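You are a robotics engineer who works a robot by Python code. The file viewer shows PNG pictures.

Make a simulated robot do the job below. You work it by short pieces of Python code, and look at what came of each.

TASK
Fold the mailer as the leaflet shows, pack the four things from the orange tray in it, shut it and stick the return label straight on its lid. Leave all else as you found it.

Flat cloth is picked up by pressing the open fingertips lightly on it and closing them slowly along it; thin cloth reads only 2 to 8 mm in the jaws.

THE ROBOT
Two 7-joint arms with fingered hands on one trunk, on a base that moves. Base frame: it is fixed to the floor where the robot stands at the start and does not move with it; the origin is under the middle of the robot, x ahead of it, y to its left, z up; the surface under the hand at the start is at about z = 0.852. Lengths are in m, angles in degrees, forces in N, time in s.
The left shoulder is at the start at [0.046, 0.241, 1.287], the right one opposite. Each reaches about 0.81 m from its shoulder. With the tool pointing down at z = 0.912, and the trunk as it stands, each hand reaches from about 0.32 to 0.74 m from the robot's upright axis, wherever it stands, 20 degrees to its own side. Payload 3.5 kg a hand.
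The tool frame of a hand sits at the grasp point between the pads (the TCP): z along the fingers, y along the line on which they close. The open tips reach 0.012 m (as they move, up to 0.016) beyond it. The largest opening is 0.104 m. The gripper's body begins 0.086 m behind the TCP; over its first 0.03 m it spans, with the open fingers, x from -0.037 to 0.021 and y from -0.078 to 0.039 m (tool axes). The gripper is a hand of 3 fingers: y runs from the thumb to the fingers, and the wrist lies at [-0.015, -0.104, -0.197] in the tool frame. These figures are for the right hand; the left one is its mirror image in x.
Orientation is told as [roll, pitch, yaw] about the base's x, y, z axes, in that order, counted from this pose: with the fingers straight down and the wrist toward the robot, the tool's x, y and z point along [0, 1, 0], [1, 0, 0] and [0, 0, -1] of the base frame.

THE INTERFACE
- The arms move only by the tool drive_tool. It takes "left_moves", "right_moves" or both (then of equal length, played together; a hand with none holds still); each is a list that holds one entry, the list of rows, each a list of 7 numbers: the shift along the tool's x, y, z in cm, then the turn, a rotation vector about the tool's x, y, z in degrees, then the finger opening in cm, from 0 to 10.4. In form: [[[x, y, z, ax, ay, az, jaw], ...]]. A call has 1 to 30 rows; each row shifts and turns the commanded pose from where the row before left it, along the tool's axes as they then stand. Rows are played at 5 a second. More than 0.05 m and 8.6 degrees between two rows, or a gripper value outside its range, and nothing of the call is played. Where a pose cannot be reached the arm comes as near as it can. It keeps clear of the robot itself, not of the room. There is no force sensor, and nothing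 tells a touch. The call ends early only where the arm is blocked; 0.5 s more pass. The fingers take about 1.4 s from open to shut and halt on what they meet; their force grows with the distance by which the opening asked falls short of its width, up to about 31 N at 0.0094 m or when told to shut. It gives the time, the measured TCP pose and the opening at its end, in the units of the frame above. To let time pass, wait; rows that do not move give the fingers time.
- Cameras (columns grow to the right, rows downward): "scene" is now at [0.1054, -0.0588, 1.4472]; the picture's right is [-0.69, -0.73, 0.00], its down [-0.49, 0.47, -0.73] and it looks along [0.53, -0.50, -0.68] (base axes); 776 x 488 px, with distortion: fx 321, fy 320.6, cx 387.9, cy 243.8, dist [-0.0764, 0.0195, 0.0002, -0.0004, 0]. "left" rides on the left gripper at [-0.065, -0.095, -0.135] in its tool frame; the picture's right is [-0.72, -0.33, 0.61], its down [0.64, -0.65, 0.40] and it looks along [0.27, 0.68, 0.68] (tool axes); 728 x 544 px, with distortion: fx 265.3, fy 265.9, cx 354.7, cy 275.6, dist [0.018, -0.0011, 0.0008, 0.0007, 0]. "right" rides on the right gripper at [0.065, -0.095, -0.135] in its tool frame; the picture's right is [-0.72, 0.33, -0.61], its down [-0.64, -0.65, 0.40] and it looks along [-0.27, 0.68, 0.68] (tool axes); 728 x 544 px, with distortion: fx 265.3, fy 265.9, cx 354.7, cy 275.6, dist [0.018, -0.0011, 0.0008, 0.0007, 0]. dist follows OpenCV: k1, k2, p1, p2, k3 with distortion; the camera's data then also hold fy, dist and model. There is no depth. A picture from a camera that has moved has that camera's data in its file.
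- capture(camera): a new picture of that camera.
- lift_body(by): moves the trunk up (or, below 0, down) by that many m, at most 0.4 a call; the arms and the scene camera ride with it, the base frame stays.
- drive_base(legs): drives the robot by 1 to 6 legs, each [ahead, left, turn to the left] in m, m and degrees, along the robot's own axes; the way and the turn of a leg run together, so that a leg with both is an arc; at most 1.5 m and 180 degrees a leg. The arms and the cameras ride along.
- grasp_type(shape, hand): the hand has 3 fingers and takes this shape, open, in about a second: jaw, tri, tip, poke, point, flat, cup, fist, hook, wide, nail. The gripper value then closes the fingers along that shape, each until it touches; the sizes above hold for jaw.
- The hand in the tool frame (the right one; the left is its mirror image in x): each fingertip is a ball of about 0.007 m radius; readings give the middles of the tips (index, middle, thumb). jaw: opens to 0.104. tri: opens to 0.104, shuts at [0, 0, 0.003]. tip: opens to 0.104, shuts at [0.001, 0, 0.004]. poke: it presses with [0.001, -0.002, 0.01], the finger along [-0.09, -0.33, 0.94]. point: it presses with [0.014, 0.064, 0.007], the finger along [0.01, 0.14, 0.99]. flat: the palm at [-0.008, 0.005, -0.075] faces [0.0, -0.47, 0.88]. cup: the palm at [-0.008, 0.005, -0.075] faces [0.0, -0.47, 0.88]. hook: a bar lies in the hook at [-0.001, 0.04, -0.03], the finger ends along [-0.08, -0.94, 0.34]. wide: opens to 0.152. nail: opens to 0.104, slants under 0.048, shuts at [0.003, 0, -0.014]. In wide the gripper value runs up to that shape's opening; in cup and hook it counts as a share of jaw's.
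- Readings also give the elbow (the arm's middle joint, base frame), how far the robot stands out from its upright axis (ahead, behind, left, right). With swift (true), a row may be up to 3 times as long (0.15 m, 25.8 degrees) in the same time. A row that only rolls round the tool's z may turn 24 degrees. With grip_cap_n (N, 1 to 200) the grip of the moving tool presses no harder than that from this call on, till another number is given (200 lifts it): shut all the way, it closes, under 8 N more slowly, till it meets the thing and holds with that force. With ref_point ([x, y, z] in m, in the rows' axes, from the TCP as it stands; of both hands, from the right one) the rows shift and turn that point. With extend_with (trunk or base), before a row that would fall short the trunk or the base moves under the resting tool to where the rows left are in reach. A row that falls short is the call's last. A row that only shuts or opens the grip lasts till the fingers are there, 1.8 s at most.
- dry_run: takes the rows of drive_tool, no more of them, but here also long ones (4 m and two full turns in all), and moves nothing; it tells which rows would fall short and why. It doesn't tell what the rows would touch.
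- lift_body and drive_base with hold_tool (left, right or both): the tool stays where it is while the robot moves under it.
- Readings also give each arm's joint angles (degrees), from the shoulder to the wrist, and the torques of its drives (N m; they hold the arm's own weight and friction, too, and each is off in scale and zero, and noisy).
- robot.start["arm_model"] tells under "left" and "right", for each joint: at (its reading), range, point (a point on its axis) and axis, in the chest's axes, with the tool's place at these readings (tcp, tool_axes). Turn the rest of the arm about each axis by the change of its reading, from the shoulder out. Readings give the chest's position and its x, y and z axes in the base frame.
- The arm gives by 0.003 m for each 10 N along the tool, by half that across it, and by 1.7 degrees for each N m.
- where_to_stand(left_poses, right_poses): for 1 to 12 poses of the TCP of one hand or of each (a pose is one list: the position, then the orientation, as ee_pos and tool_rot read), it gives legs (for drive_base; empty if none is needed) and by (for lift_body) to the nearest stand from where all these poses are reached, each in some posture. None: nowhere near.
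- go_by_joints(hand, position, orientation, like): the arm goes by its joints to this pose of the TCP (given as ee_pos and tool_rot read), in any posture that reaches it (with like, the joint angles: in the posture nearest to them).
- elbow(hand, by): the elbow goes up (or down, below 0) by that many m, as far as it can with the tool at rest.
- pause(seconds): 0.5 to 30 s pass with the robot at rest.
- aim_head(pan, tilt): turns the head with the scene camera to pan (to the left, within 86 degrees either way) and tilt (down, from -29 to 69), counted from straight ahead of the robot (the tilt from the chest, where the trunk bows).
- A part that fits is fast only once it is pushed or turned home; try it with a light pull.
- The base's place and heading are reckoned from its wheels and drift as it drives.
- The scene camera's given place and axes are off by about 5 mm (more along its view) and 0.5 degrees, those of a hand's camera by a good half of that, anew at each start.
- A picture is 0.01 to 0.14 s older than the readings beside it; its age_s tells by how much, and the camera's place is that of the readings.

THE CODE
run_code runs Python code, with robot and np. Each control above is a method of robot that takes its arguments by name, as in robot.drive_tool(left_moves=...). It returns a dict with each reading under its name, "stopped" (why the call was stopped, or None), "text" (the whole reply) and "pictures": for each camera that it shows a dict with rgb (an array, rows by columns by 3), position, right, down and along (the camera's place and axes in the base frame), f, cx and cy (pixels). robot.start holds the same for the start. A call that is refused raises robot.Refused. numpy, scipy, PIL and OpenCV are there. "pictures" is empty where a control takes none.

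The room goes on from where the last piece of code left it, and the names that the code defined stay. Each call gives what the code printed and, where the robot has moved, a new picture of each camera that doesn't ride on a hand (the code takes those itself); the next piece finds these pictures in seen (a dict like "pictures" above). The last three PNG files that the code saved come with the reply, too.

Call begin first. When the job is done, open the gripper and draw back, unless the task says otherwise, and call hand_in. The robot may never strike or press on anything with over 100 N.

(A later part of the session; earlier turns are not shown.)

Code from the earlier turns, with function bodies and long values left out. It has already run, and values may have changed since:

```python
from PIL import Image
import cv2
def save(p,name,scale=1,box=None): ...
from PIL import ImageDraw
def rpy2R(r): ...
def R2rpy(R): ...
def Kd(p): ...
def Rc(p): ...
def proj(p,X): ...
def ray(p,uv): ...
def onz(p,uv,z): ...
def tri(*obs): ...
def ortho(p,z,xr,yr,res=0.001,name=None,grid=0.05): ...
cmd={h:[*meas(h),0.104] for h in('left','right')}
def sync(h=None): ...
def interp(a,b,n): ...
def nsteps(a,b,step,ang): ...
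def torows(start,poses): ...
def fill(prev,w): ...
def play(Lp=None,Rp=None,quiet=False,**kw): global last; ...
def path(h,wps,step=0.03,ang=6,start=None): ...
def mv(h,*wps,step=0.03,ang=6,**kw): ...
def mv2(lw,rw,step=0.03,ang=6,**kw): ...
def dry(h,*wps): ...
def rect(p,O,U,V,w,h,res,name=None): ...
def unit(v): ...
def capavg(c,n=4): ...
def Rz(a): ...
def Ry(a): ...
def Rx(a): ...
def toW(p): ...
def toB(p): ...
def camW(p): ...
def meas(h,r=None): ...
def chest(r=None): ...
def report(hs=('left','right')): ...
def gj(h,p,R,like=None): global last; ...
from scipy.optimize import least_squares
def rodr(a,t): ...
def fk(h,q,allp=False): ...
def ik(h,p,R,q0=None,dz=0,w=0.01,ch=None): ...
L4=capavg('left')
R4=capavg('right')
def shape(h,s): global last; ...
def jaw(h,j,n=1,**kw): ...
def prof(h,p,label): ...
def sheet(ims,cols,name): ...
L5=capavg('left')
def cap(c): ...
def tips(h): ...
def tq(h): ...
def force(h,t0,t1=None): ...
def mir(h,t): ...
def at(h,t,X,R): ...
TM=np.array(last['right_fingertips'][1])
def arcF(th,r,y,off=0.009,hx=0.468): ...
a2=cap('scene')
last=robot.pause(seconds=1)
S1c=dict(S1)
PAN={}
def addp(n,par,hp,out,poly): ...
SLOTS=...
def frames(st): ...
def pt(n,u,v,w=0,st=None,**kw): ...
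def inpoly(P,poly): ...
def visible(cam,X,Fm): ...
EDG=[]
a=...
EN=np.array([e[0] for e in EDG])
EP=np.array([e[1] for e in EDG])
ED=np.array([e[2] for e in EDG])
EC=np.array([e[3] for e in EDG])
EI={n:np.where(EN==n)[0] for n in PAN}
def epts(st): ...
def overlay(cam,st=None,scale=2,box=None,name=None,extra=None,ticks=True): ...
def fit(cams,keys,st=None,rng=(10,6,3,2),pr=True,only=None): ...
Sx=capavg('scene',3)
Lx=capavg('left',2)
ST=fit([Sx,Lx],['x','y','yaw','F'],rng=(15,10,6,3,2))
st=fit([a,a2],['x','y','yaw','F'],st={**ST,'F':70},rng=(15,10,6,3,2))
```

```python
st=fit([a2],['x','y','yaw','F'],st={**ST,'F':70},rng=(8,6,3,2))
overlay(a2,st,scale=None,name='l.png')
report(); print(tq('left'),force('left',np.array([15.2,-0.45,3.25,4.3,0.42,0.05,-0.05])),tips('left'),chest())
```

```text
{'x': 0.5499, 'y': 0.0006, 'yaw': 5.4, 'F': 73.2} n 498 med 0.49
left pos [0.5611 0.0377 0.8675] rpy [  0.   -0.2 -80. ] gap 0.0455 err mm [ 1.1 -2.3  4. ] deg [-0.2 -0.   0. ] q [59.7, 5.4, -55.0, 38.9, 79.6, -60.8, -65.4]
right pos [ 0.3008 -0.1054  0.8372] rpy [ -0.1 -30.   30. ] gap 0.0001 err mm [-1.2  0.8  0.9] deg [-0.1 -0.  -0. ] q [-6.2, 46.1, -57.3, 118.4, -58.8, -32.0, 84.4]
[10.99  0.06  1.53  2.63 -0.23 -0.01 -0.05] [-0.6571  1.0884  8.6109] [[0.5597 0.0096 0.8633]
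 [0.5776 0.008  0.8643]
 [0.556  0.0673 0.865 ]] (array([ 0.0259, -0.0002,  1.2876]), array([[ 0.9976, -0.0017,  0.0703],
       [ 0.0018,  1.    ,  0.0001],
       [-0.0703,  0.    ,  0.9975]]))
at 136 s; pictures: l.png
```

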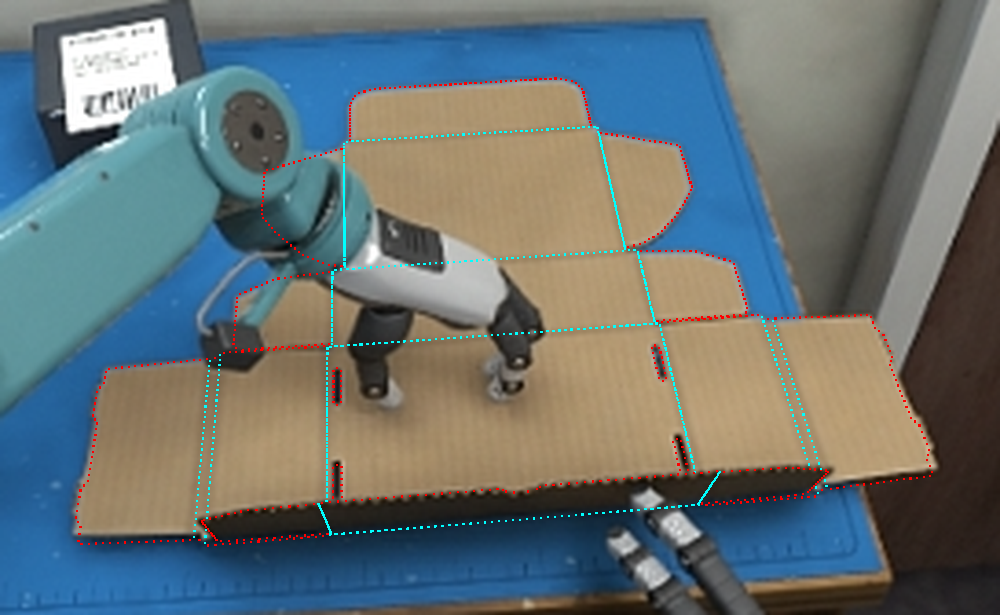

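```python
def BP(u,v,w=0): return np.array([ST['x'],ST['y'],0.855])+Rz(ST['yaw'])@np.array([u,v,w])/1000
def BR(r): return Rz(ST['yaw'])@(rpy2R(r) if np.ndim(r)==1 else r)
def toBl(X): return (np.array(X)-[ST['x'],ST['y'],0.855])@Rz(ST['yaw'])*1000
def wait(t=0.5):
    global last
    last=robot.pause(seconds=t)
mv('left',(cmd['left'][0]+[0,0,0.02],),(BP(8,15,35),BR([0,0,-88]),0.1),quiet=True); wait(); t0L=tq('left')
mv('left',(BP(8,15,4.5),),step=0.01); wait(); print(force('left',t0L),toBl(tips('left')))
def arcFw(th,r,v,off=9):
    t=np.radians(th); return BP(-69.3-r*np.cos(t)-off*np.sin(t),v,r*np.sin(t)-off*np.cos(t))
Rf=BR([0,-25,20])
mv('right',at('right',TM,arcFw(35,55,-22)+[-0.05,0,-0.004],Rf),at('right',TM,arcFw(28,55,-22),Rf),step=0.015)
t0R=tq('right')
mv('right',*[at('right',TM,arcFw(t,52,-22),Rf) for t in range(40,91,10)],step=0.012); wait()
print(toBl(tips('right')),force('right',t0R))
Sx=capavg('scene',2);Lx=cap('left')
st=fit([Sx,Lx],['x','y','yaw','F'],st={**ST,'F':85},rng=(10,6,3,2))
overlay(Sx,st,scale=None,name='s.png');overlay(Lx,st,scale=None,name='l.png')
```

```text
left pos [0.5618 0.012  0.8642] rpy [  0.3  -1.2 -79.9] gap 0.093 err mm [ 1.  -2.4  4.7] deg [-1.1 -0.5  0.2] q [61.2, 1.0, -56.8, 33.0, 81.8, -58.2, -67.2]
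[-0.5276  3.5186 13.4948] [[  5.077  -43.6711   8.7499]
 [ 20.8208 -41.6344   7.4989]
 [  6.6276  69.3533   7.3175]]
right pos [ 0.3531 -0.071   0.8115] rpy [  0.1 -24.8  27.8] gap 0.0001 err mm [-0.7  0.3  1.9] deg [-0.   0.2 -0.1] q [5.9, 36.2, -61.2, 109.3, -39.3, -35.7, 70.2]
right pos [ 0.3935 -0.0669  0.8447] rpy [ -0.1 -24.8  28.1] gap 0.0001 err mm [-3.7 -1.5  1. ] deg [-0.2  0.1  0.1] q [15.2, 36.8, -63.2, 111.6, -26.8, -39.4, 64.0]
[[ -99.9959   -5.069    52.1591]
 [ -81.3615  -22.0068   54.2595]
 [-151.964     6.4093   56.3163]] [-10.5615  -3.4328   1.752 ]
{'x': 0.5531, 'y': -0.0015, 'yaw': 8.0, 'F': 91.8} n 757 med 0.06
at 146 s; pictures: scene, s.png, l.png
```

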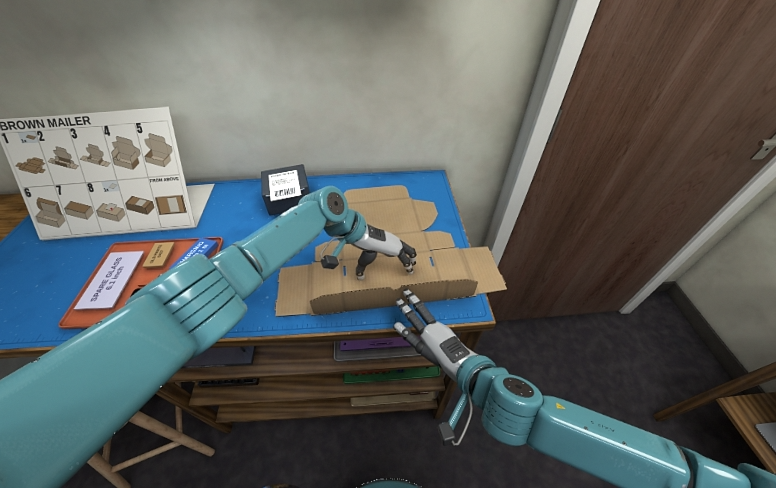

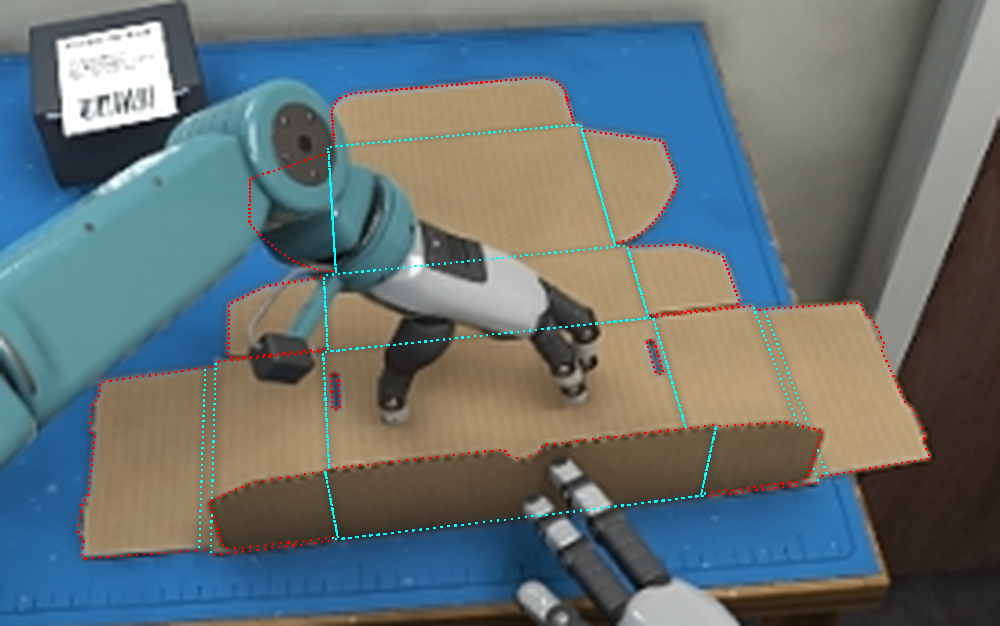

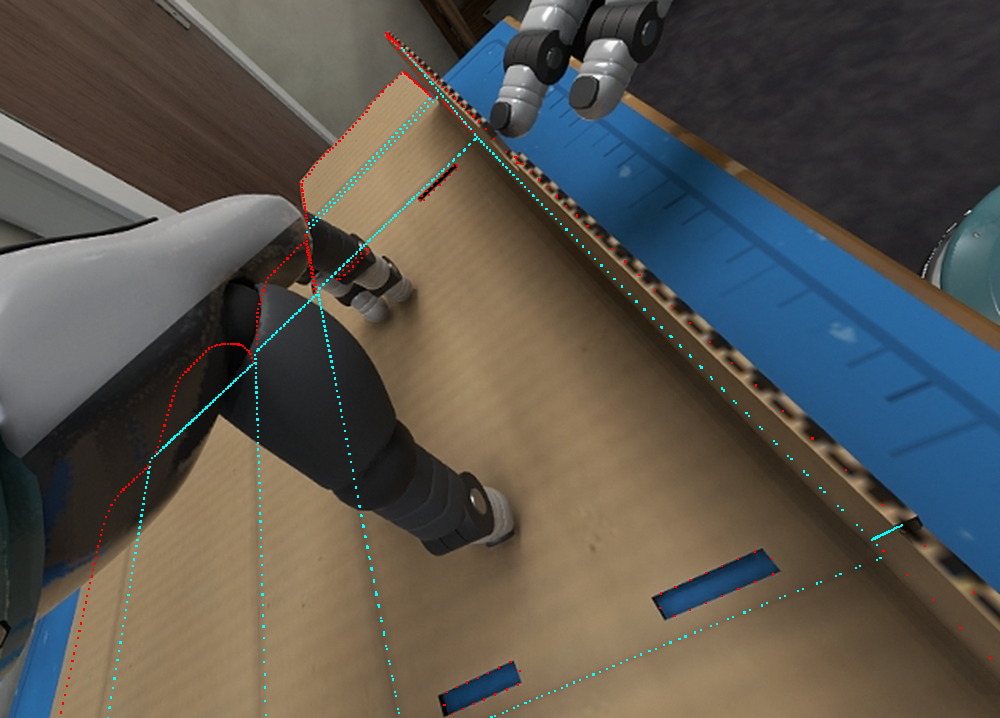

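```python
ST.update(x=0.5535,y=-0.0015,yaw=8.0)
mv('right',*[at('right',TM,arcFw(t,52,-22),Rf) for t in (100,110,120,130)],step=0.012); wait()
print(toBl(tips('right'))); t1=tq('right')
Sx=capavg('scene',2);Lx=cap('left')
st=fit([Sx,Lx],['x','y','yaw','F'],st={**ST,'F':125},rng=(15,10,6,3,2))
i1=overlay(Lx,st,scale=1)
mv('right',*[at('right',TM,arcFw(t,52,-22),Rf) for t in (115,100,85,70,55)],step=0.015); wait(1)
Sx=capavg('scene',2);Lx=cap('left')
ST=fit([Sx,Lx],['x','y','yaw','F'],st={**ST,'F':85},rng=(15,10,6,3,2))
overlay(Sx,scale=None,name='s.png');sheet([i1,overlay(Lx,scale=1)],2,'l.png')
```

```text
right pos [ 0.4281 -0.0603  0.8385] rpy [ -0.1 -25.4  27.9] gap 0.0001 err mm [-2.9  0.1  1.1] deg [ 0.1 -0.4 -0.1] q [20.1, 34.0, -63.9, 105.0, -24.4, -36.8, 64.2]
[[ -63.9798   -4.2555   46.662 ]
 [ -45.9197  -21.7735   47.1528]
 [-115.9359    7.4362   50.349 ]]
{'x': 0.553, 'y': -0.0016, 'yaw': 8.0, 'F': 124.1} n 724 med 0.1
right pos [ 0.365  -0.0681  0.8292] rpy [  0.1 -25.   27.7] gap 0.0001 err mm [-2.9  1.2  0. ] deg [ 0.1  0.  -0.2] q [9.2, 37.1, -62.0, 112.1, -33.9, -38.3, 67.0]
{'x': 0.5533, 'y': -0.0015, 'yaw': 7.9, 'F': 90.9} n 761 med 0.03
at 155 s; pictures: scene, s.png, l.png
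```

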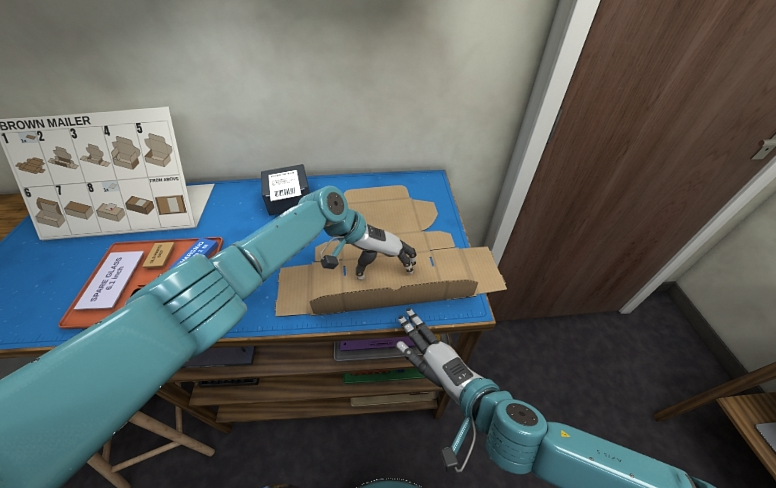

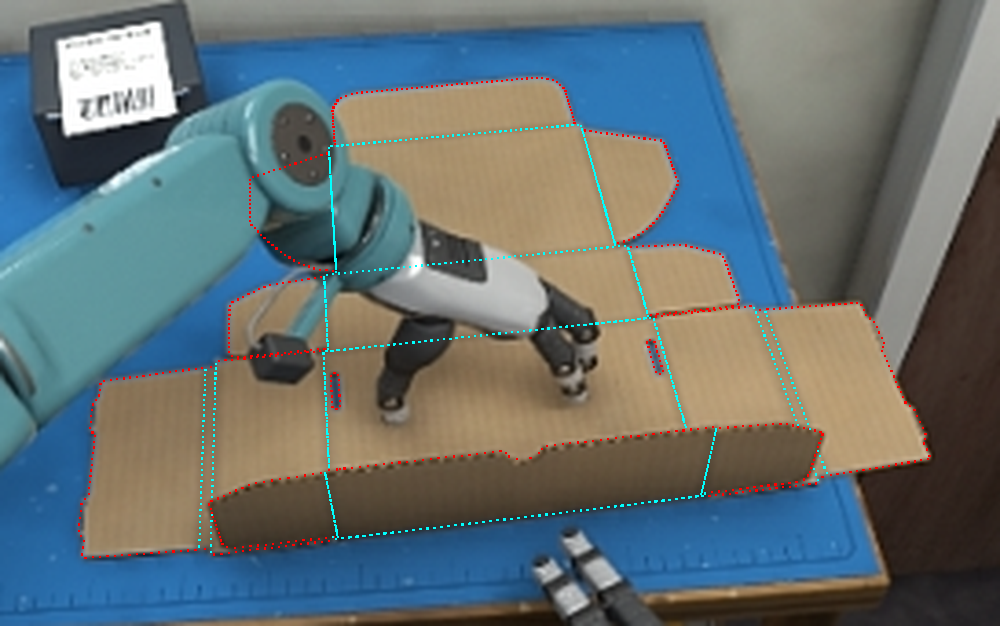

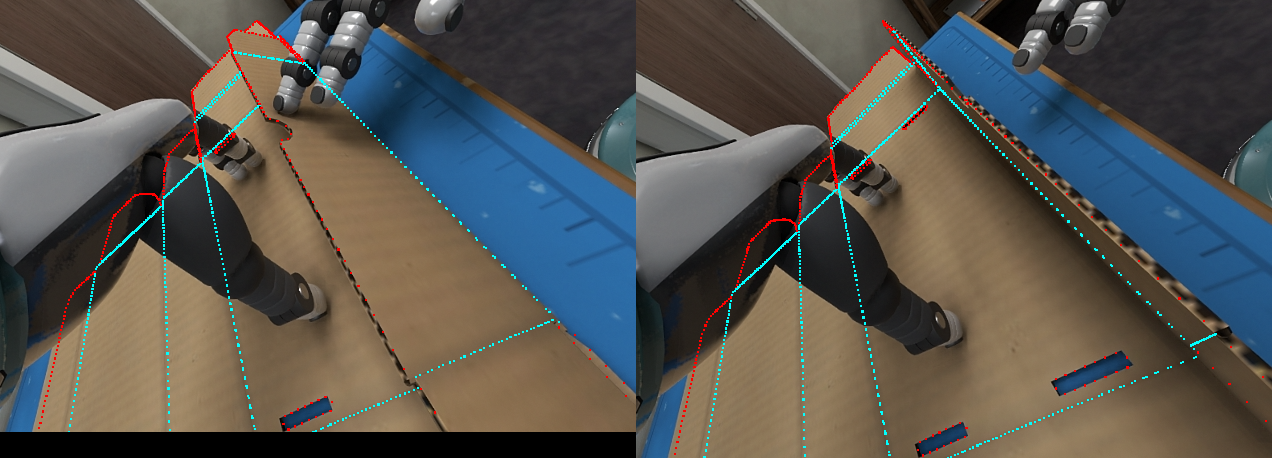

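```python
mv2([(BP(8,15,120),),([0.50,0.22,1.02],[0,0,-45],0.05)],[at('right',TM,BP(-150,-22,110),Rf),at('right',TM,[0.48,-0.28,1.0],[0,-20,30])])
def drive(legs,**kw):
    global last
    last=robot.drive_base(legs=legs,**kw); print(last['stopped'],toW([*last['robot x, y, heading'][:2],0]),last['robot x, y, heading'][2]+29.1,last['stands out']); sync()
drive([[0.07,0,0]])
last=robot.aim_head(pan=0,tilt=52)
Sx=capavg('scene',3);Lx=capavg('left',2);Rx_=capavg('right',2)
for c in (Sx,Lx,Rx_): fit([c],['x','y','yaw','F'],rng=(8,6,3,2))
ST=fit([Sx,Lx],['x','y','yaw','F'],rng=(8,6,3,2))
overlay(Lx,scale=None,name='l.png')
```

```text
left pos [0.5021 0.219  1.0191] rpy [ -0.1  -0.2 -45.2] gap 0.05 err mm [ 2.1 -1.  -0.9] deg [-0.2 -0.1 -0.2] q [53.4, 51.7, -48.7, 104.1, 71.0, -65.0, -4.5]
right pos [ 0.3904 -0.3166  0.9452] rpy [  0.  -20.   30.1] gap 0.0001 err mm [-3.   0.1  0.5] deg [-0.   0.   0.1] q [2.2, 88.6, -40.1, 122.0, -28.8, -8.9, 97.8]
None [0.074  0.0026 0.    ] 0.0 [0.562, 0.24, 0.54, 0.606]
{'x': 0.5534, 'y': -0.0019, 'yaw': 7.9, 'F': 90.9} n 622 med 0.03
{'x': 0.5558, 'y': -0.0007, 'yaw': 7.9, 'F': 90.1} n 562 med 0.47
{'x': 0.5525, 'y': -0.004, 'yaw': 7.9, 'F': 89.1} n 492 med 0.34
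{'x': 0.5549, 'y': -0.0009, 'yaw': 7.8, 'F': 90.4} n 1180 med 0.49
at 162 s; pictures: scene, l.png
```

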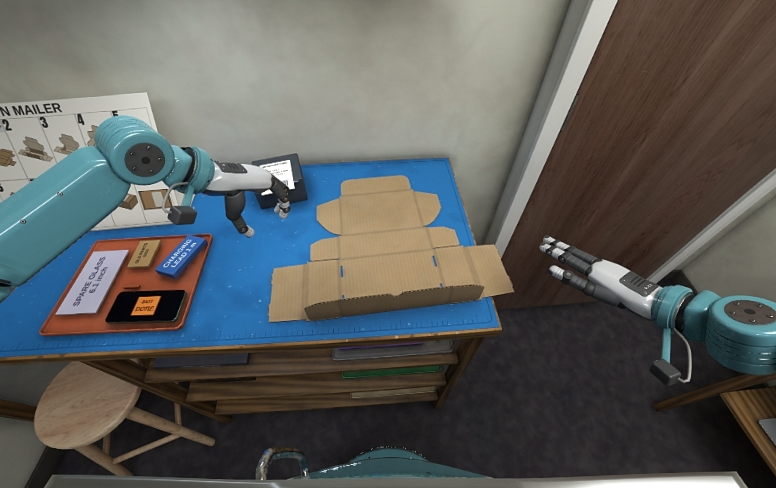

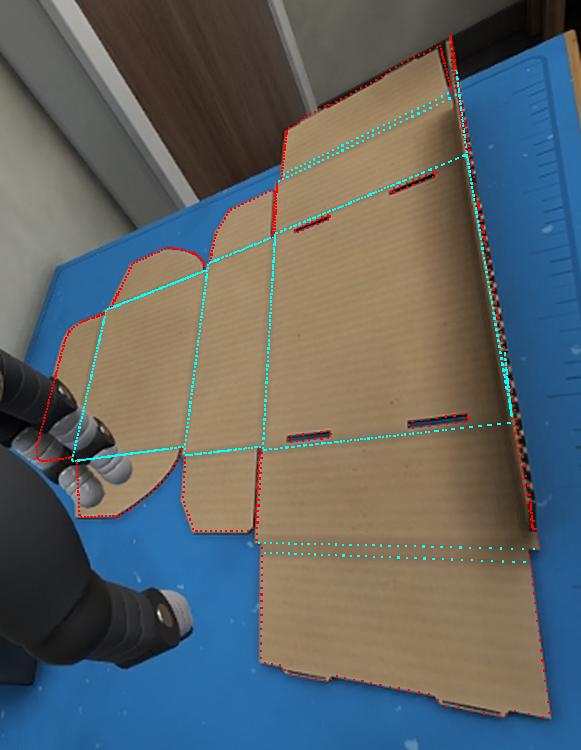

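```python
ST.update(x=0.5545,y=-0.002)
print(ik('left',BP(-70,0,38),BR([0,0,0])), ik('left',[0.556,0.07,0.89],[0,0,-92]))
mv('left',(BP(-70,0,130),BR([0,0,0]),0.04),quiet=True)
mv('left',(BP(-70,0,40),),step=0.02)
jaw('left',0.0,grip_cap_n=12); wait(); print(toBl(tips('left')),last['left_finger_gap'])
Lx=cap('left'); overlay(Lx,scale=None,name='l.png')
```

```text
(array([ 39.,   7., -70., 101.,  -1., -98.,  76.]), np.float64(0.0), np.float64(0.0), array([0.3 , 0.25, 1.04])) (array([ 57.,  24., -66.,  72.,  87., -64., -59.]), np.float64(0.0), np.float64(0.0), array([0.35, 0.34, 1.12]))
left pos [ 0.4835 -0.0109  0.8936] rpy [ 0.1 -0.3  7.7] gap 0.04 err mm [-1.6  0.6 -1.4] deg [ 0.1 -0.3 -0.1] q [42.3, 8.5, -74.2, 101.7, 2.1, -98.3, 80.4]
left pos [ 0.4835 -0.011   0.8937] rpy [ 0.1 -0.3  7.7] gap 0.0001 err mm [-1.6  0.4 -1.3] deg [ 0.1 -0.3 -0.1] q [42.3, 8.5, -74.2, 101.8, 2.1, -98.4, 80.4]
[[-67.8853  -5.697   35.0199]
 [-66.1703  11.7005  37.1288]
 [-80.7804   0.6223  35.8524]] 0.0
at 169 s; pictures: scene, l.png
```

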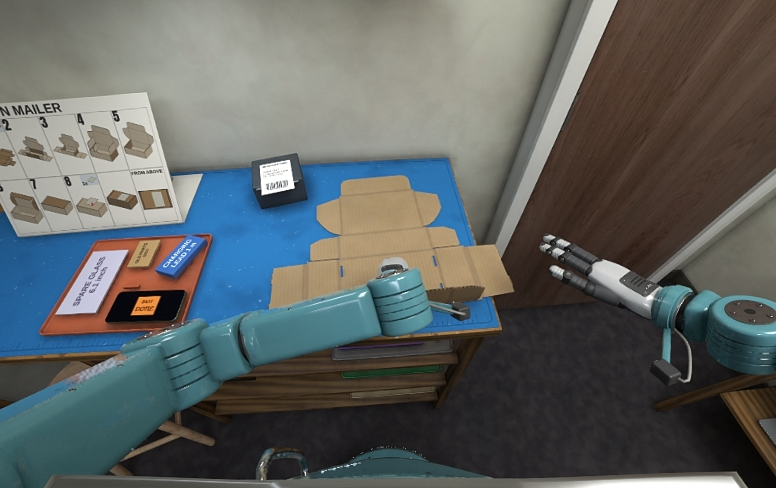

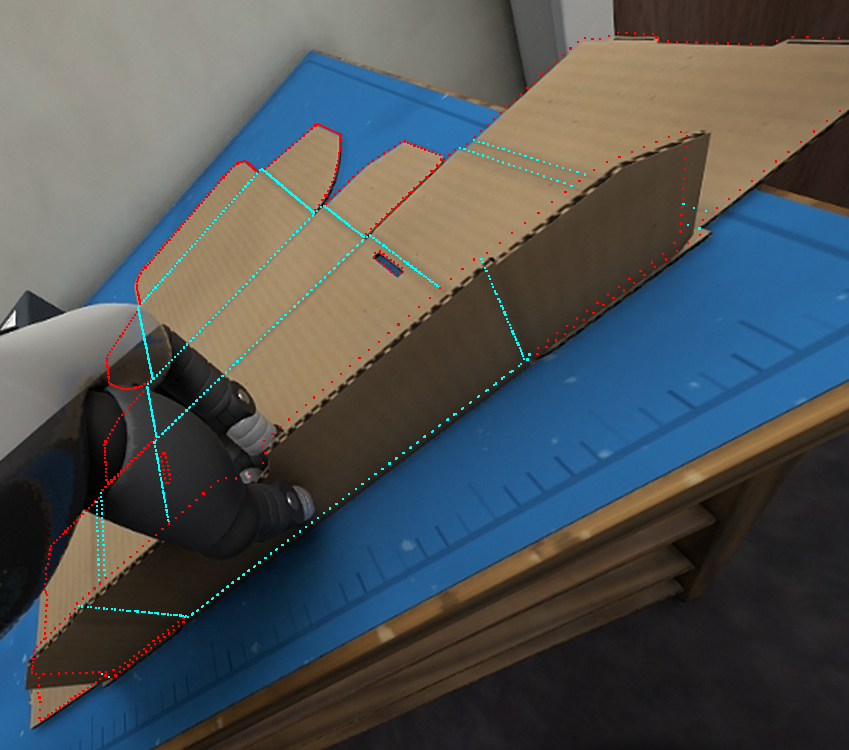

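```python
def carry_path(h,x,y,yaw,n=None,dz=0):
    # move the pinched blank from ST to (x,y,yaw) on the mat
    p0,Rr,j=cmd[h]; c0=np.array([ST['x'],ST['y'],0]); c1=np.array([x,y,0]); dy=yaw-ST['yaw']
    n=n or int(max(abs(dy)/4,np.linalg.norm(c1-c0)/0.012,2))
    return [[c0+(c1-c0)*k/n+Rz(dy*k/n)@(p0-c0)+[0,0,dz*k/n],Rz(dy*k/n)@Rr,j] for k in range(1,n+1)]
def pl(h,P,**kw): return play(P,None,**kw) if h=='left' else play(None,P,**kw)
def carry(h,x,y,yaw,**kw):
    pl(h,carry_path(h,x,y,yaw,**kw)); ST.update(x=x,y=y,yaw=yaw)
carry('left',0.555,-0.002,-42)
Sx=capavg('scene',2); st=fit([Sx],['x','y','yaw'],rng=(15,10,6,3,2)); overlay(Sx,st,scale=None,name='s.png')
```

```text
left pos [0.5016 0.0451 0.8952] rpy [  0.2  -0.4 -42. ] gap 0.0 err mm [-1.4  0.3  0.2] deg [-0.1 -0.4  0. ] q [52.3, 33.2, -77.7, 108.1, 32.9, -57.3, 35.4]
{'x': 0.5554, 'y': -0.0285, 'yaw': -44.4} n 126 med 0.84
at 172 s; pictures: scene, s.png
```

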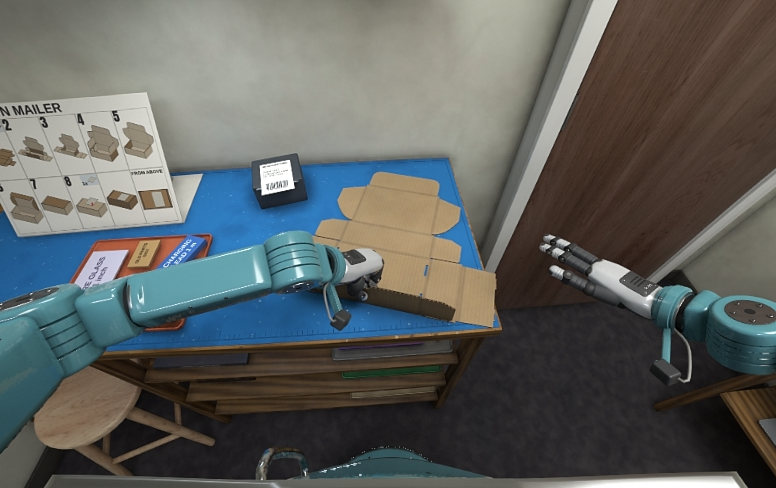

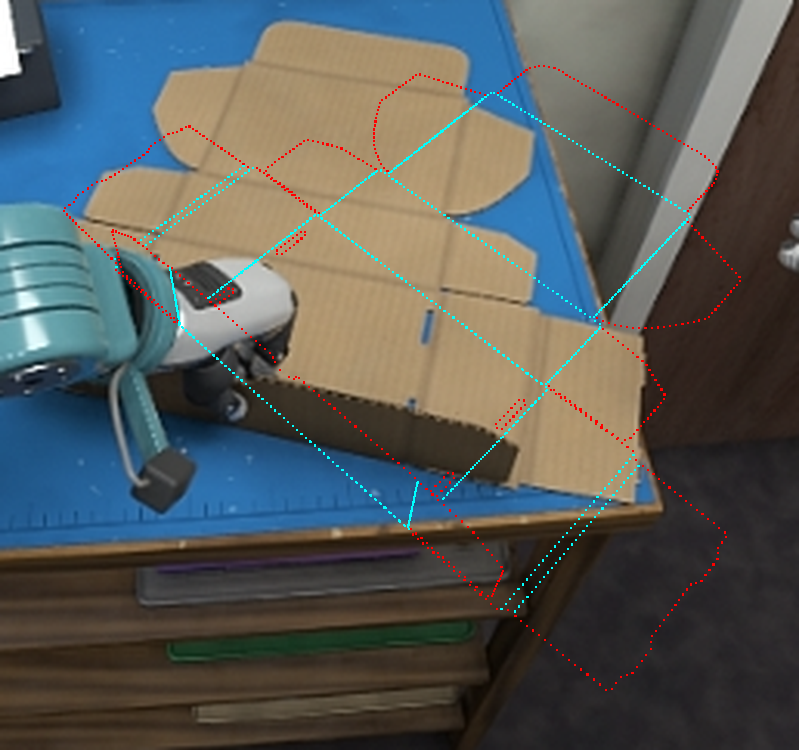

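```python
def cardmask(c):
    a=c['rgb'].astype(float); return (a[...,0]>1.06*a[...,1])&(a[...,0]<1.45*a[...,1])&(a[...,1]>1.12*a[...,2])&(a[...,0]>100)
ST=fit([Sx],['x','y','yaw'],st={**ST,'x':0.565,'y':0.03,'yaw':-14},rng=(20,15,10,6,3,2))
print(toBl(tips('left')),toBl(meas('left')[0]))
mv('left',(None,BR([0,0,0])))
Sx=capavg('scene',2);Lx=cap('left');ST=fit([Sx,Lx],['x','y','yaw','F'],rng=(10,6,3,2)); overlay(Sx,scale=None,name='s.png')
print(toBl(tips('left')))
shape('right','jaw'); jaw('right',0.003,quiet=True)
```

```text
{'x': 0.5677, 'y': 0.03, 'yaw': -13.5} n 450 med 0.03
[[-63.805   -8.3697  35.433 ]
 [-61.6782   7.7571  38.7454]
 [-76.067    2.6025  36.9345]] [-67.793  -0.763  40.2  ]
left pos [0.5025 0.0466 0.8947] rpy [ -0.   -0.1 -13.7] gap 0.0 err mm [-0.5  1.7 -0.3] deg [-0.  -0.1 -0.2] q [45.7, 26.1, -73.7, 110.1, 14.5, -78.5, 63.0]
{'x': 0.5674, 'y': 0.0303, 'yaw': -14.7, 'F': 91.7} n 857 med 0.48
[[-63.9416  -7.503   36.8051]
 [-63.3603  10.5102  35.6066]
 [-77.023    2.5656  36.7826]]
right jaw [[0.0052, 0.0591, 0.0022], [-0.011, 0.0613, 0.0044], [0.0098, -0.0515, 0.0033]] 0.1001
at 178 s; pictures: scene, s.png
```

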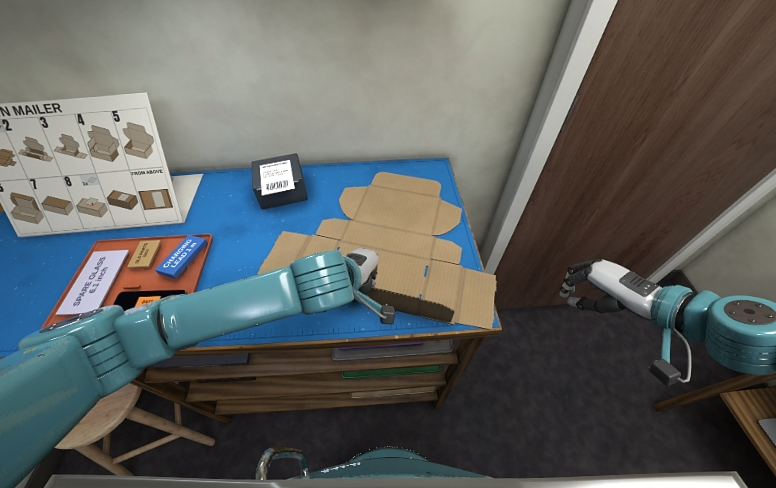

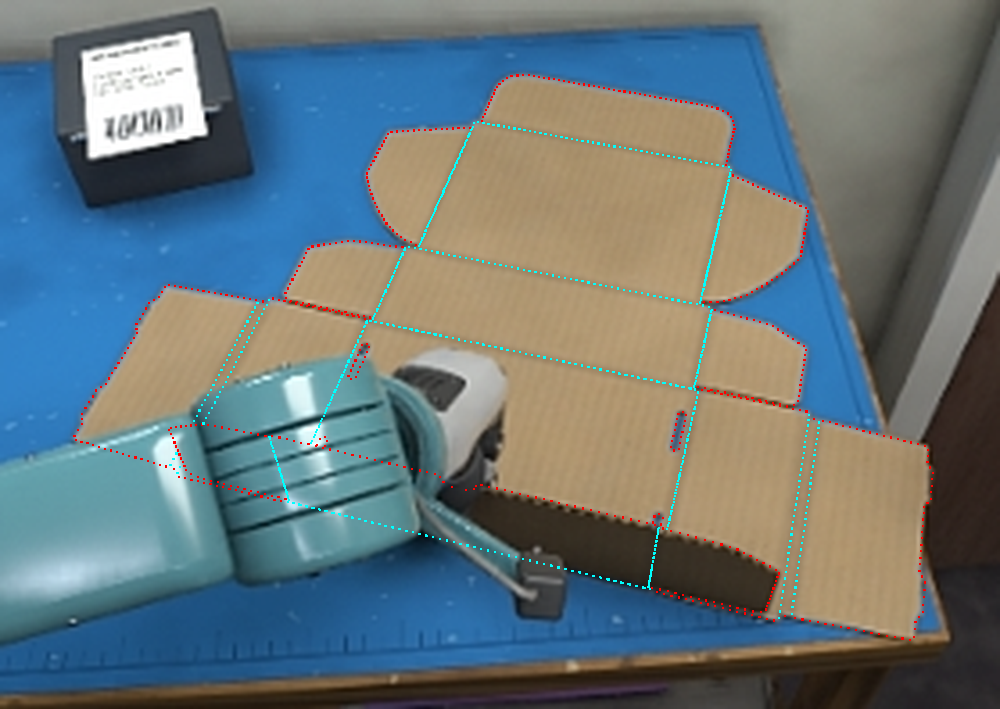

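```python
Rr=BR(Ry(8)@rpy2R([0,-10,90]))
print(ik('right',BP(-45,-88,25),Rr))
mv('right',(BP(-20,-120,130),Rr),(BP(-35,-88,25),Rr),(BP(-53,-88,25),Rr),step=0.025)
print(toBl(tips('right')))
def carry2(x,y,yaw,extraR=0,extraL=0):
    a=carry_path('left',x,y,yaw);b=carry_path('right',x,y,yaw,n=len(a));n=len(a)
    for k in range(n): b[k][1]=Rz(extraR*(k+1)/n)@b[k][1]; a[k][1]=Rz(extraL*(k+1)/n)@a[k][1]
    play(a,b); ST.update(x=x,y=y,yaw=yaw)
carry2(0.56,0.005,-55,extraR=8)
Sx=capavg('scene',2); st=fit([Sx],['x','y','yaw'],rng=(15,10,6,3,2)); overlay(Sx,st,scale=None,name='s.png')
```

```text
(array([ 41.,  30., -57.,  89.,  80., -53., -38.]), np.float64(0.0), np.float64(0.0), array([ 0.3 , -0.37,  1.08]))
right pos [ 0.4925 -0.0416  0.879 ] rpy [ 8.  -9.9 74. ] gap 0.0014 err mm [-1.3 -0.3 -1. ] deg [-0.  -0.1  0.1] q [57.6, 36.2, -82.9, 91.1, 93.0, -36.3, -35.0]
[[-60.0105 -78.937   23.0327]
 [-44.2491 -79.7077  20.1966]
 [-54.6608 -97.2623  19.1372]]
left pos [0.5194 0.0592 0.8937] rpy [  0.2   0.1 -54.1] gap 0.0 err mm [-0.9  1.4 -1.3] deg [ 0.2 -0.1 -0.3] q [58.4, 35.0, -81.0, 101.2, 49.9, -47.8, 15.3]
right pos [ 0.4593 -0.0013  0.8811] rpy [ 8.  -9.8 41.4] gap 0.0 err mm [1.8 0.8 1.1] deg [-0.2 -0.  -0.2] q [37.1, 32.7, -71.0, 112.0, 21.6, -48.0, 38.4]
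{'x': 0.561, 'y': 0.0066, 'yaw': -52.6} n 405 med 0.1
at 184 s; pictures: scene, s.png
```

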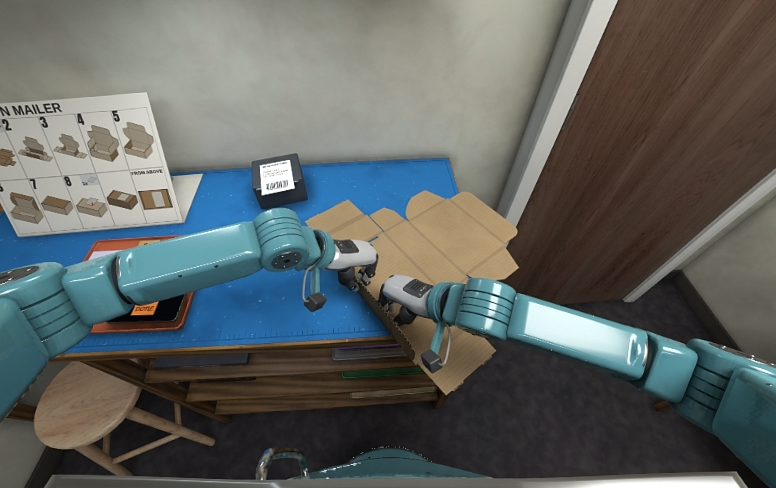

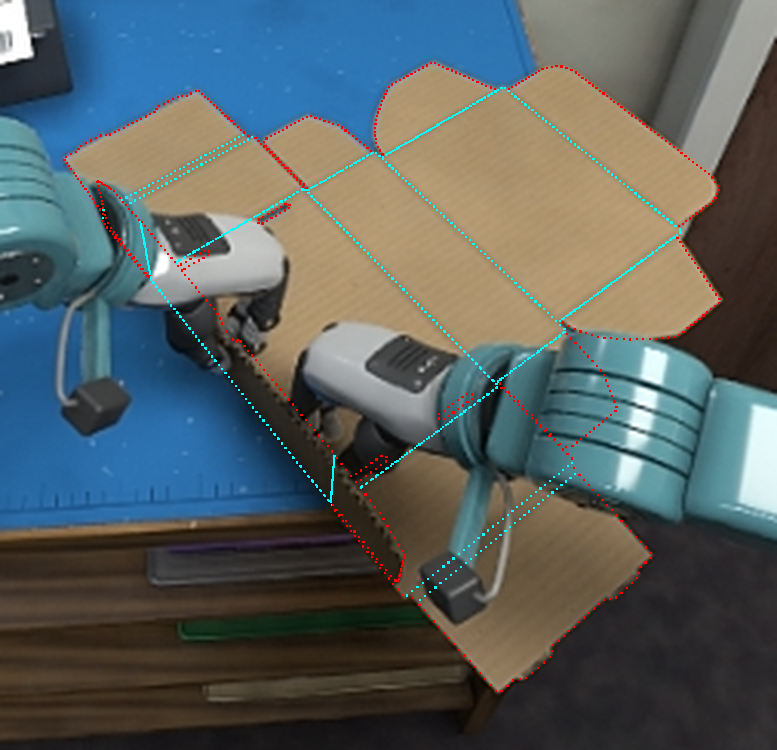

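```python
carry2(0.555,-0.005,-94,extraR=12)
mv('right',(BP(-35,-95,30),),(BP(-20,-110,130),),(np.array([0.45,-0.25,1.02]),[0,-10,35]),step=0.03)
jaw('left',0.055,grip_cap_n=200)
Sx=capavg('scene',2);Lx=cap('left');ST=fit([Sx,Lx],['x','y','yaw','F'],rng=(15,10,6,3,2)); overlay(Sx,scale=None,name='s.png');overlay(Lx,scale=None,name='l.png')
```

```text
left pos [0.5565 0.0617 0.8951] rpy [  0.1  -0.1 -93.1] gap 0.0 err mm [-0.8  0.7  0.1] deg [-0.1 -0.1 -0.3] q [65.0, 24.9, -79.1, 71.4, 97.4, -57.0, -59.3]
right pos [0.4697 0.0552 0.8806] rpy [ 8.2 -9.7 14.5] gap 0.0014 err mm [-1.2  1.2  0.6] deg [ 0.   0.2 -0.1] q [27.1, 12.2, -66.1, 106.2, -8.2, -70.8, 60.1]
right pos [ 0.4508 -0.2486  1.0226] rpy [  0.1 -10.3  35. ] gap 0.0015 err mm [0.8 1.4 2.6] deg [ 0.3 -0.2  0. ] q [21.8, 84.0, -36.9, 137.4, 51.8, -37.2, 27.7]
left pos [0.5562 0.0619 0.8955] rpy [  0.   -0.1 -92.8] gap 0.0538 err mm [-1.1  0.9  0.5] deg [-0.1  0.  -0. ] q [65.9, 25.1, -80.8, 71.6, 98.5, -55.9, -59.0]
{'x': 0.5551, 'y': -0.0054, 'yaw': -93.3, 'F': 87.0} n 914 med 0.46
at 192 s; pictures: scene, s.png, l.png
```

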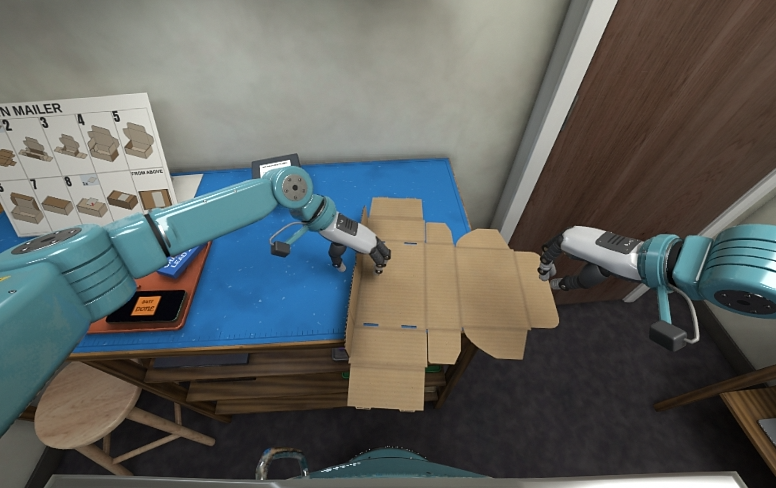

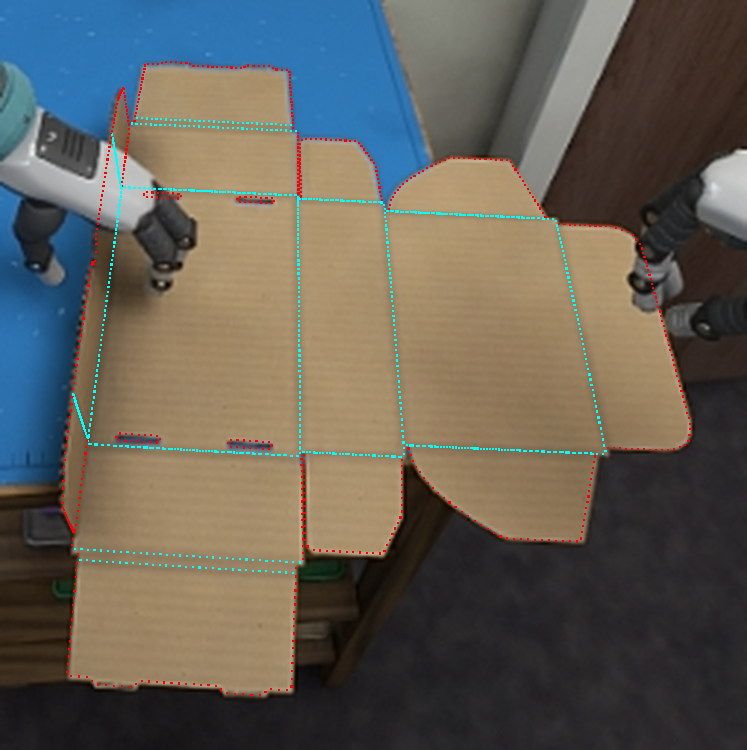

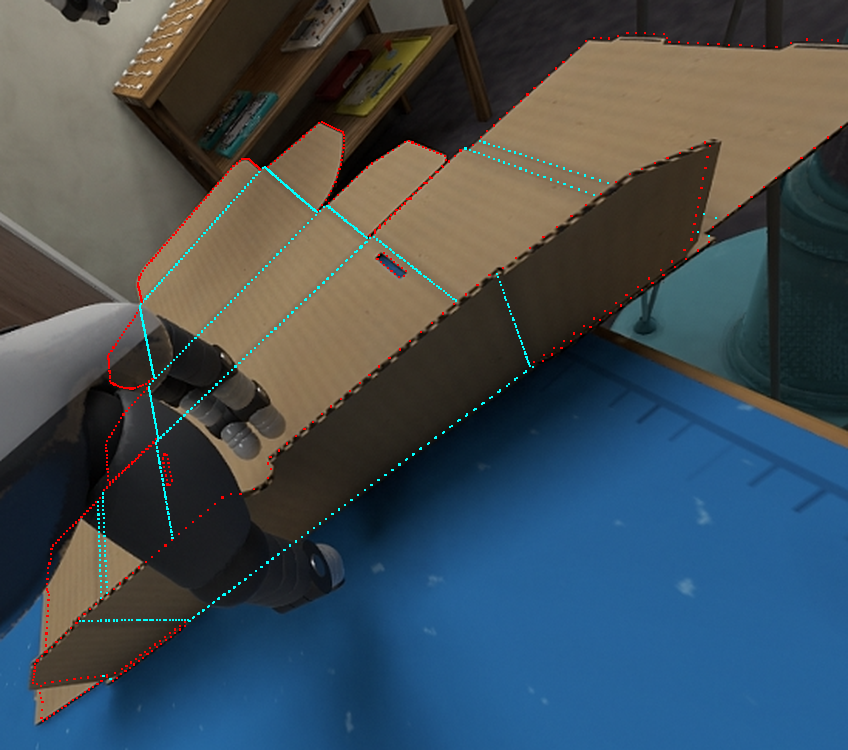

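```python
mv('left',(BP(-66,0,25),BR([0,2,0]),0.065),quiet=True); wait(); t0L=tq('left')
mv('left',(BP(-66,0,6),),step=0.008); wait(); print(force('left',t0L),toBl(tips('left')))
shape('right','flat')
Ra=rpy2R([0,-32,45])
W=[at('right',TM,BP(385,-30,120),Ra),at('right',TM,BP(375,-20,-22),Ra),at('right',TM,BP(305,0,-22),Ra)]
for w in W: print(ik('right',*w))
dry('right',*W)
```

```text
left pos [0.5582 0.0601 0.8669] rpy [  0.    0.9 -93.3] gap 0.0629 err mm [-0.7 -0.4  5.9] deg [-1.1  0.1  0. ] q [63.7, 21.9, -80.8, 65.5, 98.0, -55.5, -63.1]
[-1.9181  1.8007 13.1108] [[ -26.9131   -7.2649    7.391 ]
 [ -27.7122   10.1344    8.4035]
 [-107.3038   -1.0339    8.9539]]
right flat [[0.0107, 0.093, -0.0207], [-0.0112, 0.1011, -0.0129], [0.0454, 0.0528, -0.0455]] 0.096
(array([-18.,  48.,  19.,  80., 126., -62., -95.]), np.float64(0.1), np.float64(0.0), array([ 0.07, -0.47,  1.1 ]))
(array([ 17.,  49., -48.,  34.,  -8.,  66.,  45.]), np.float64(0.0), np.float64(0.0), array([ 0.18, -0.45,  1.08]))
(array([ 18.,  52., -58.,  53.,   3.,  49.,  40.]), np.float64(0.0), np.float64(0.0), array([ 0.18, -0.46,  1.09]))
every row is in reach
right fingertips at the last pose, as now bent (base frame): [[0.048, -0.853, 0.828], [0.065, -0.872, 0.825], [-0.006, -0.832, 0.828]]
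at 195 s; pictures: scene
```

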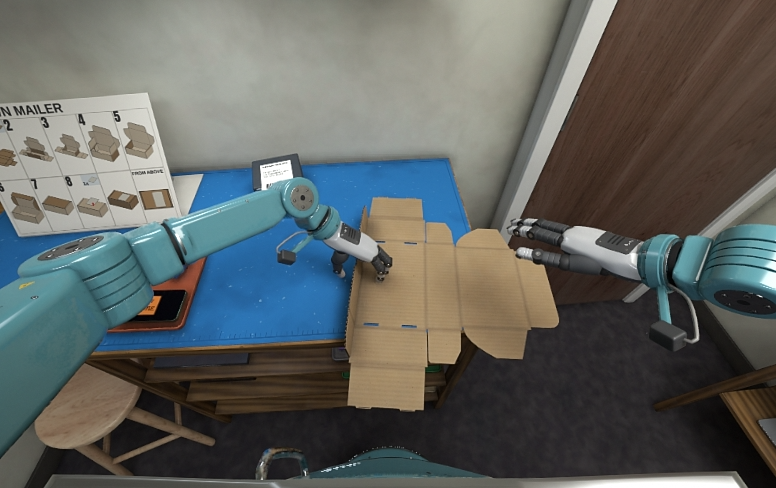

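```python
mv('right',*W[:2]); mv('right',W[2],step=0.015); print(toBl(tips('right')))
def arcB(th,r,v,off=9):
    t=np.radians(th); return BP(69.3+r*np.cos(t)+off*np.sin(t),v,r*np.sin(t)-off*np.cos(t))
def RA(f): return rpy2R([0,-32+7*f,45+17*f])
mv('right',*[at('right',TM,arcB(t,r,0),RA(f)) for t,r,f in [(0,236,0),(10,225,0.1),(20,190,.3),(30,150,.6),(45,110,1)]],step=0.012); wait()
Sx=capavg('scene',2);Lx=cap('left');st=fit([Sx,Lx],['x','y','yaw','B','lid'],st={**ST,'B':36,'lid':14},rng=(20,15,10,6,3,2)); overlay(Sx,st,scale=None,name='s.png');overlay(Lx,st,scale=None,name='l.png')
```

```text
right pos [ 0.4476 -0.4279  0.7629] rpy [ -0.2 -32.   45. ] gap 0.096 err mm [-1.  -1.1  3.4] deg [-0.1 -0.1 -0.1] q [12.6, 47.5, -34.4, 36.4, -19.4, 65.7, 48.5]
right pos [ 0.4726 -0.3571  0.7612] rpy [ -0.3 -31.9  44.9] gap 0.096 err mm [-0.1  1.   1.7] deg [-0.3 -0.1 -0.3] q [8.3, 47.4, -34.8, 54.9, -19.4, 49.0, 50.7]
[[297.5381 -25.49   -21.8226]
 [302.68     0.1248 -21.1109]
 [312.1449 -76.3479 -23.7097]]
right pos [ 0.4953 -0.2318  0.8641] rpy [ -0.2 -25.2  61.9] gap 0.096 err mm [ 0.8 -0.8  1. ] deg [ 0.1 -0.3 -0.2] q [28.7, 60.9, -59.2, 91.0, -39.0, 28.5, 83.0]
{'x': 0.5536, 'y': -0.005, 'yaw': -93.3, 'B': 43.5, 'lid': 8.3} n 868 med 0.45
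at 205 s; pictures: scene, s.png, l.png
```

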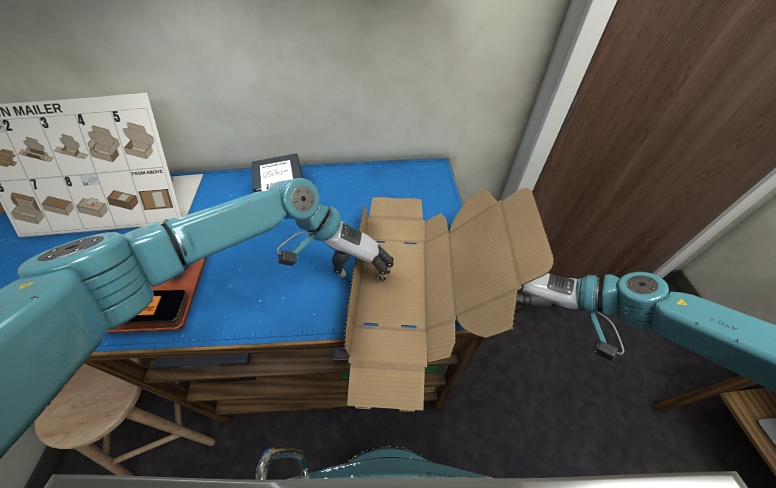

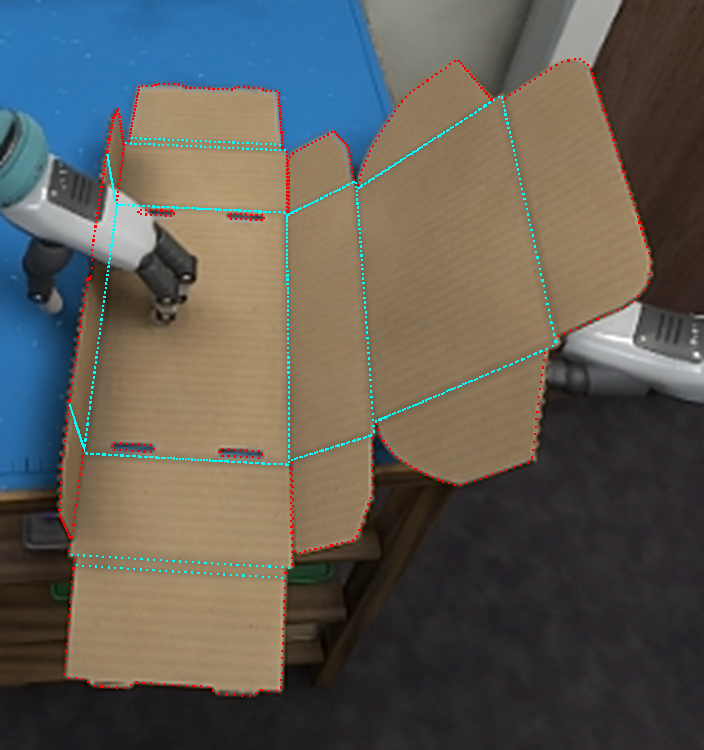

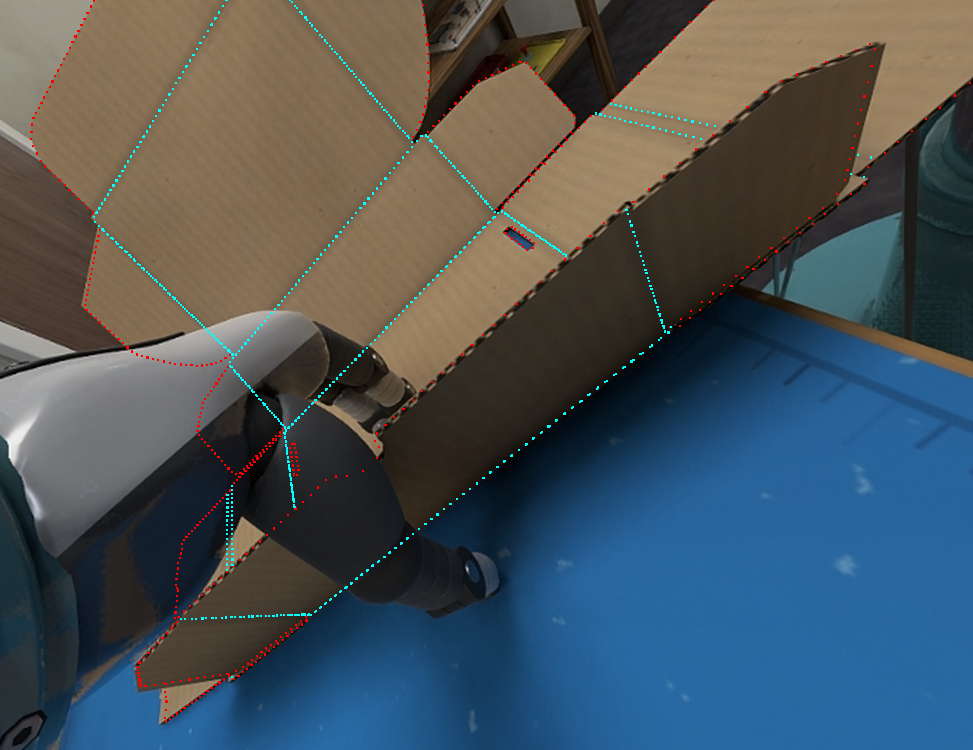

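```python
mv('right',*[at('right',TM,arcB(t,r,8),RA(1)) for t,r in [(60,80),(75,60),(90,53),(100,52),(110,52),(120,52),(130,52)]],step=0.01); wait()
print(toBl(tips('right')))
Sx=capavg('scene',2);Lx=cap('left');st=fit([Sx,Lx],['x','y','yaw','B','lid'],st={**ST,'B':124,'lid':2},rng=(20,15,10,6,3,2)); i1=overlay(Sx,st,scale=2)
mv('right',*[at('right',TM,arcB(t,52,8),RA(1)) for t in (115,100,85,70)],at('right',TM,BP(140,0,50),RA(1)),step=0.012); wait(1)
Sx=capavg('scene',2);Lx=cap('left');ST=fit([Sx,Lx],['x','y','yaw','B','lid'],st={**ST,'B':90,'lid':0},rng=(20,15,10,6,3,2)); sheet([i1,overlay(Sx,scale=2)],2,'s.png');overlay(Lx,scale=None,name='l.png')
```

```text
right pos [ 0.5099 -0.1202  0.8408] rpy [  0.  -25.8  61.9] gap 0.096 err mm [0.9 0.8 3.4] deg [ 0.7 -0.4 -0.1] q [38.5, 47.7, -73.6, 90.0, -49.1, 14.8, 94.1]
[[ 43.2784 -17.8443  50.5579]
 [ 43.3272   8.0104  47.3279]
 [ 73.2463 -61.8319  53.0457]]
{'x': 0.5541, 'y': -0.0053, 'yaw': -93.3, 'B': 126.7, 'lid': 0.4} n 623 med 0.39
right pos [ 0.4935 -0.2177  0.8412] rpy [  0.  -24.9  62.2] gap 0.096 err mm [-1.9 -0.1 -0.5] deg [-0.1  0.   0.2] q [28.5, 57.1, -60.5, 87.9, -39.2, 28.0, 80.9]
{'x': 0.5536, 'y': -0.0049, 'yaw': -93.3, 'B': 85.7, 'lid': -1.9} n 727 med 0.46
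at 212 s; pictures: scene, s.png, l.png
```

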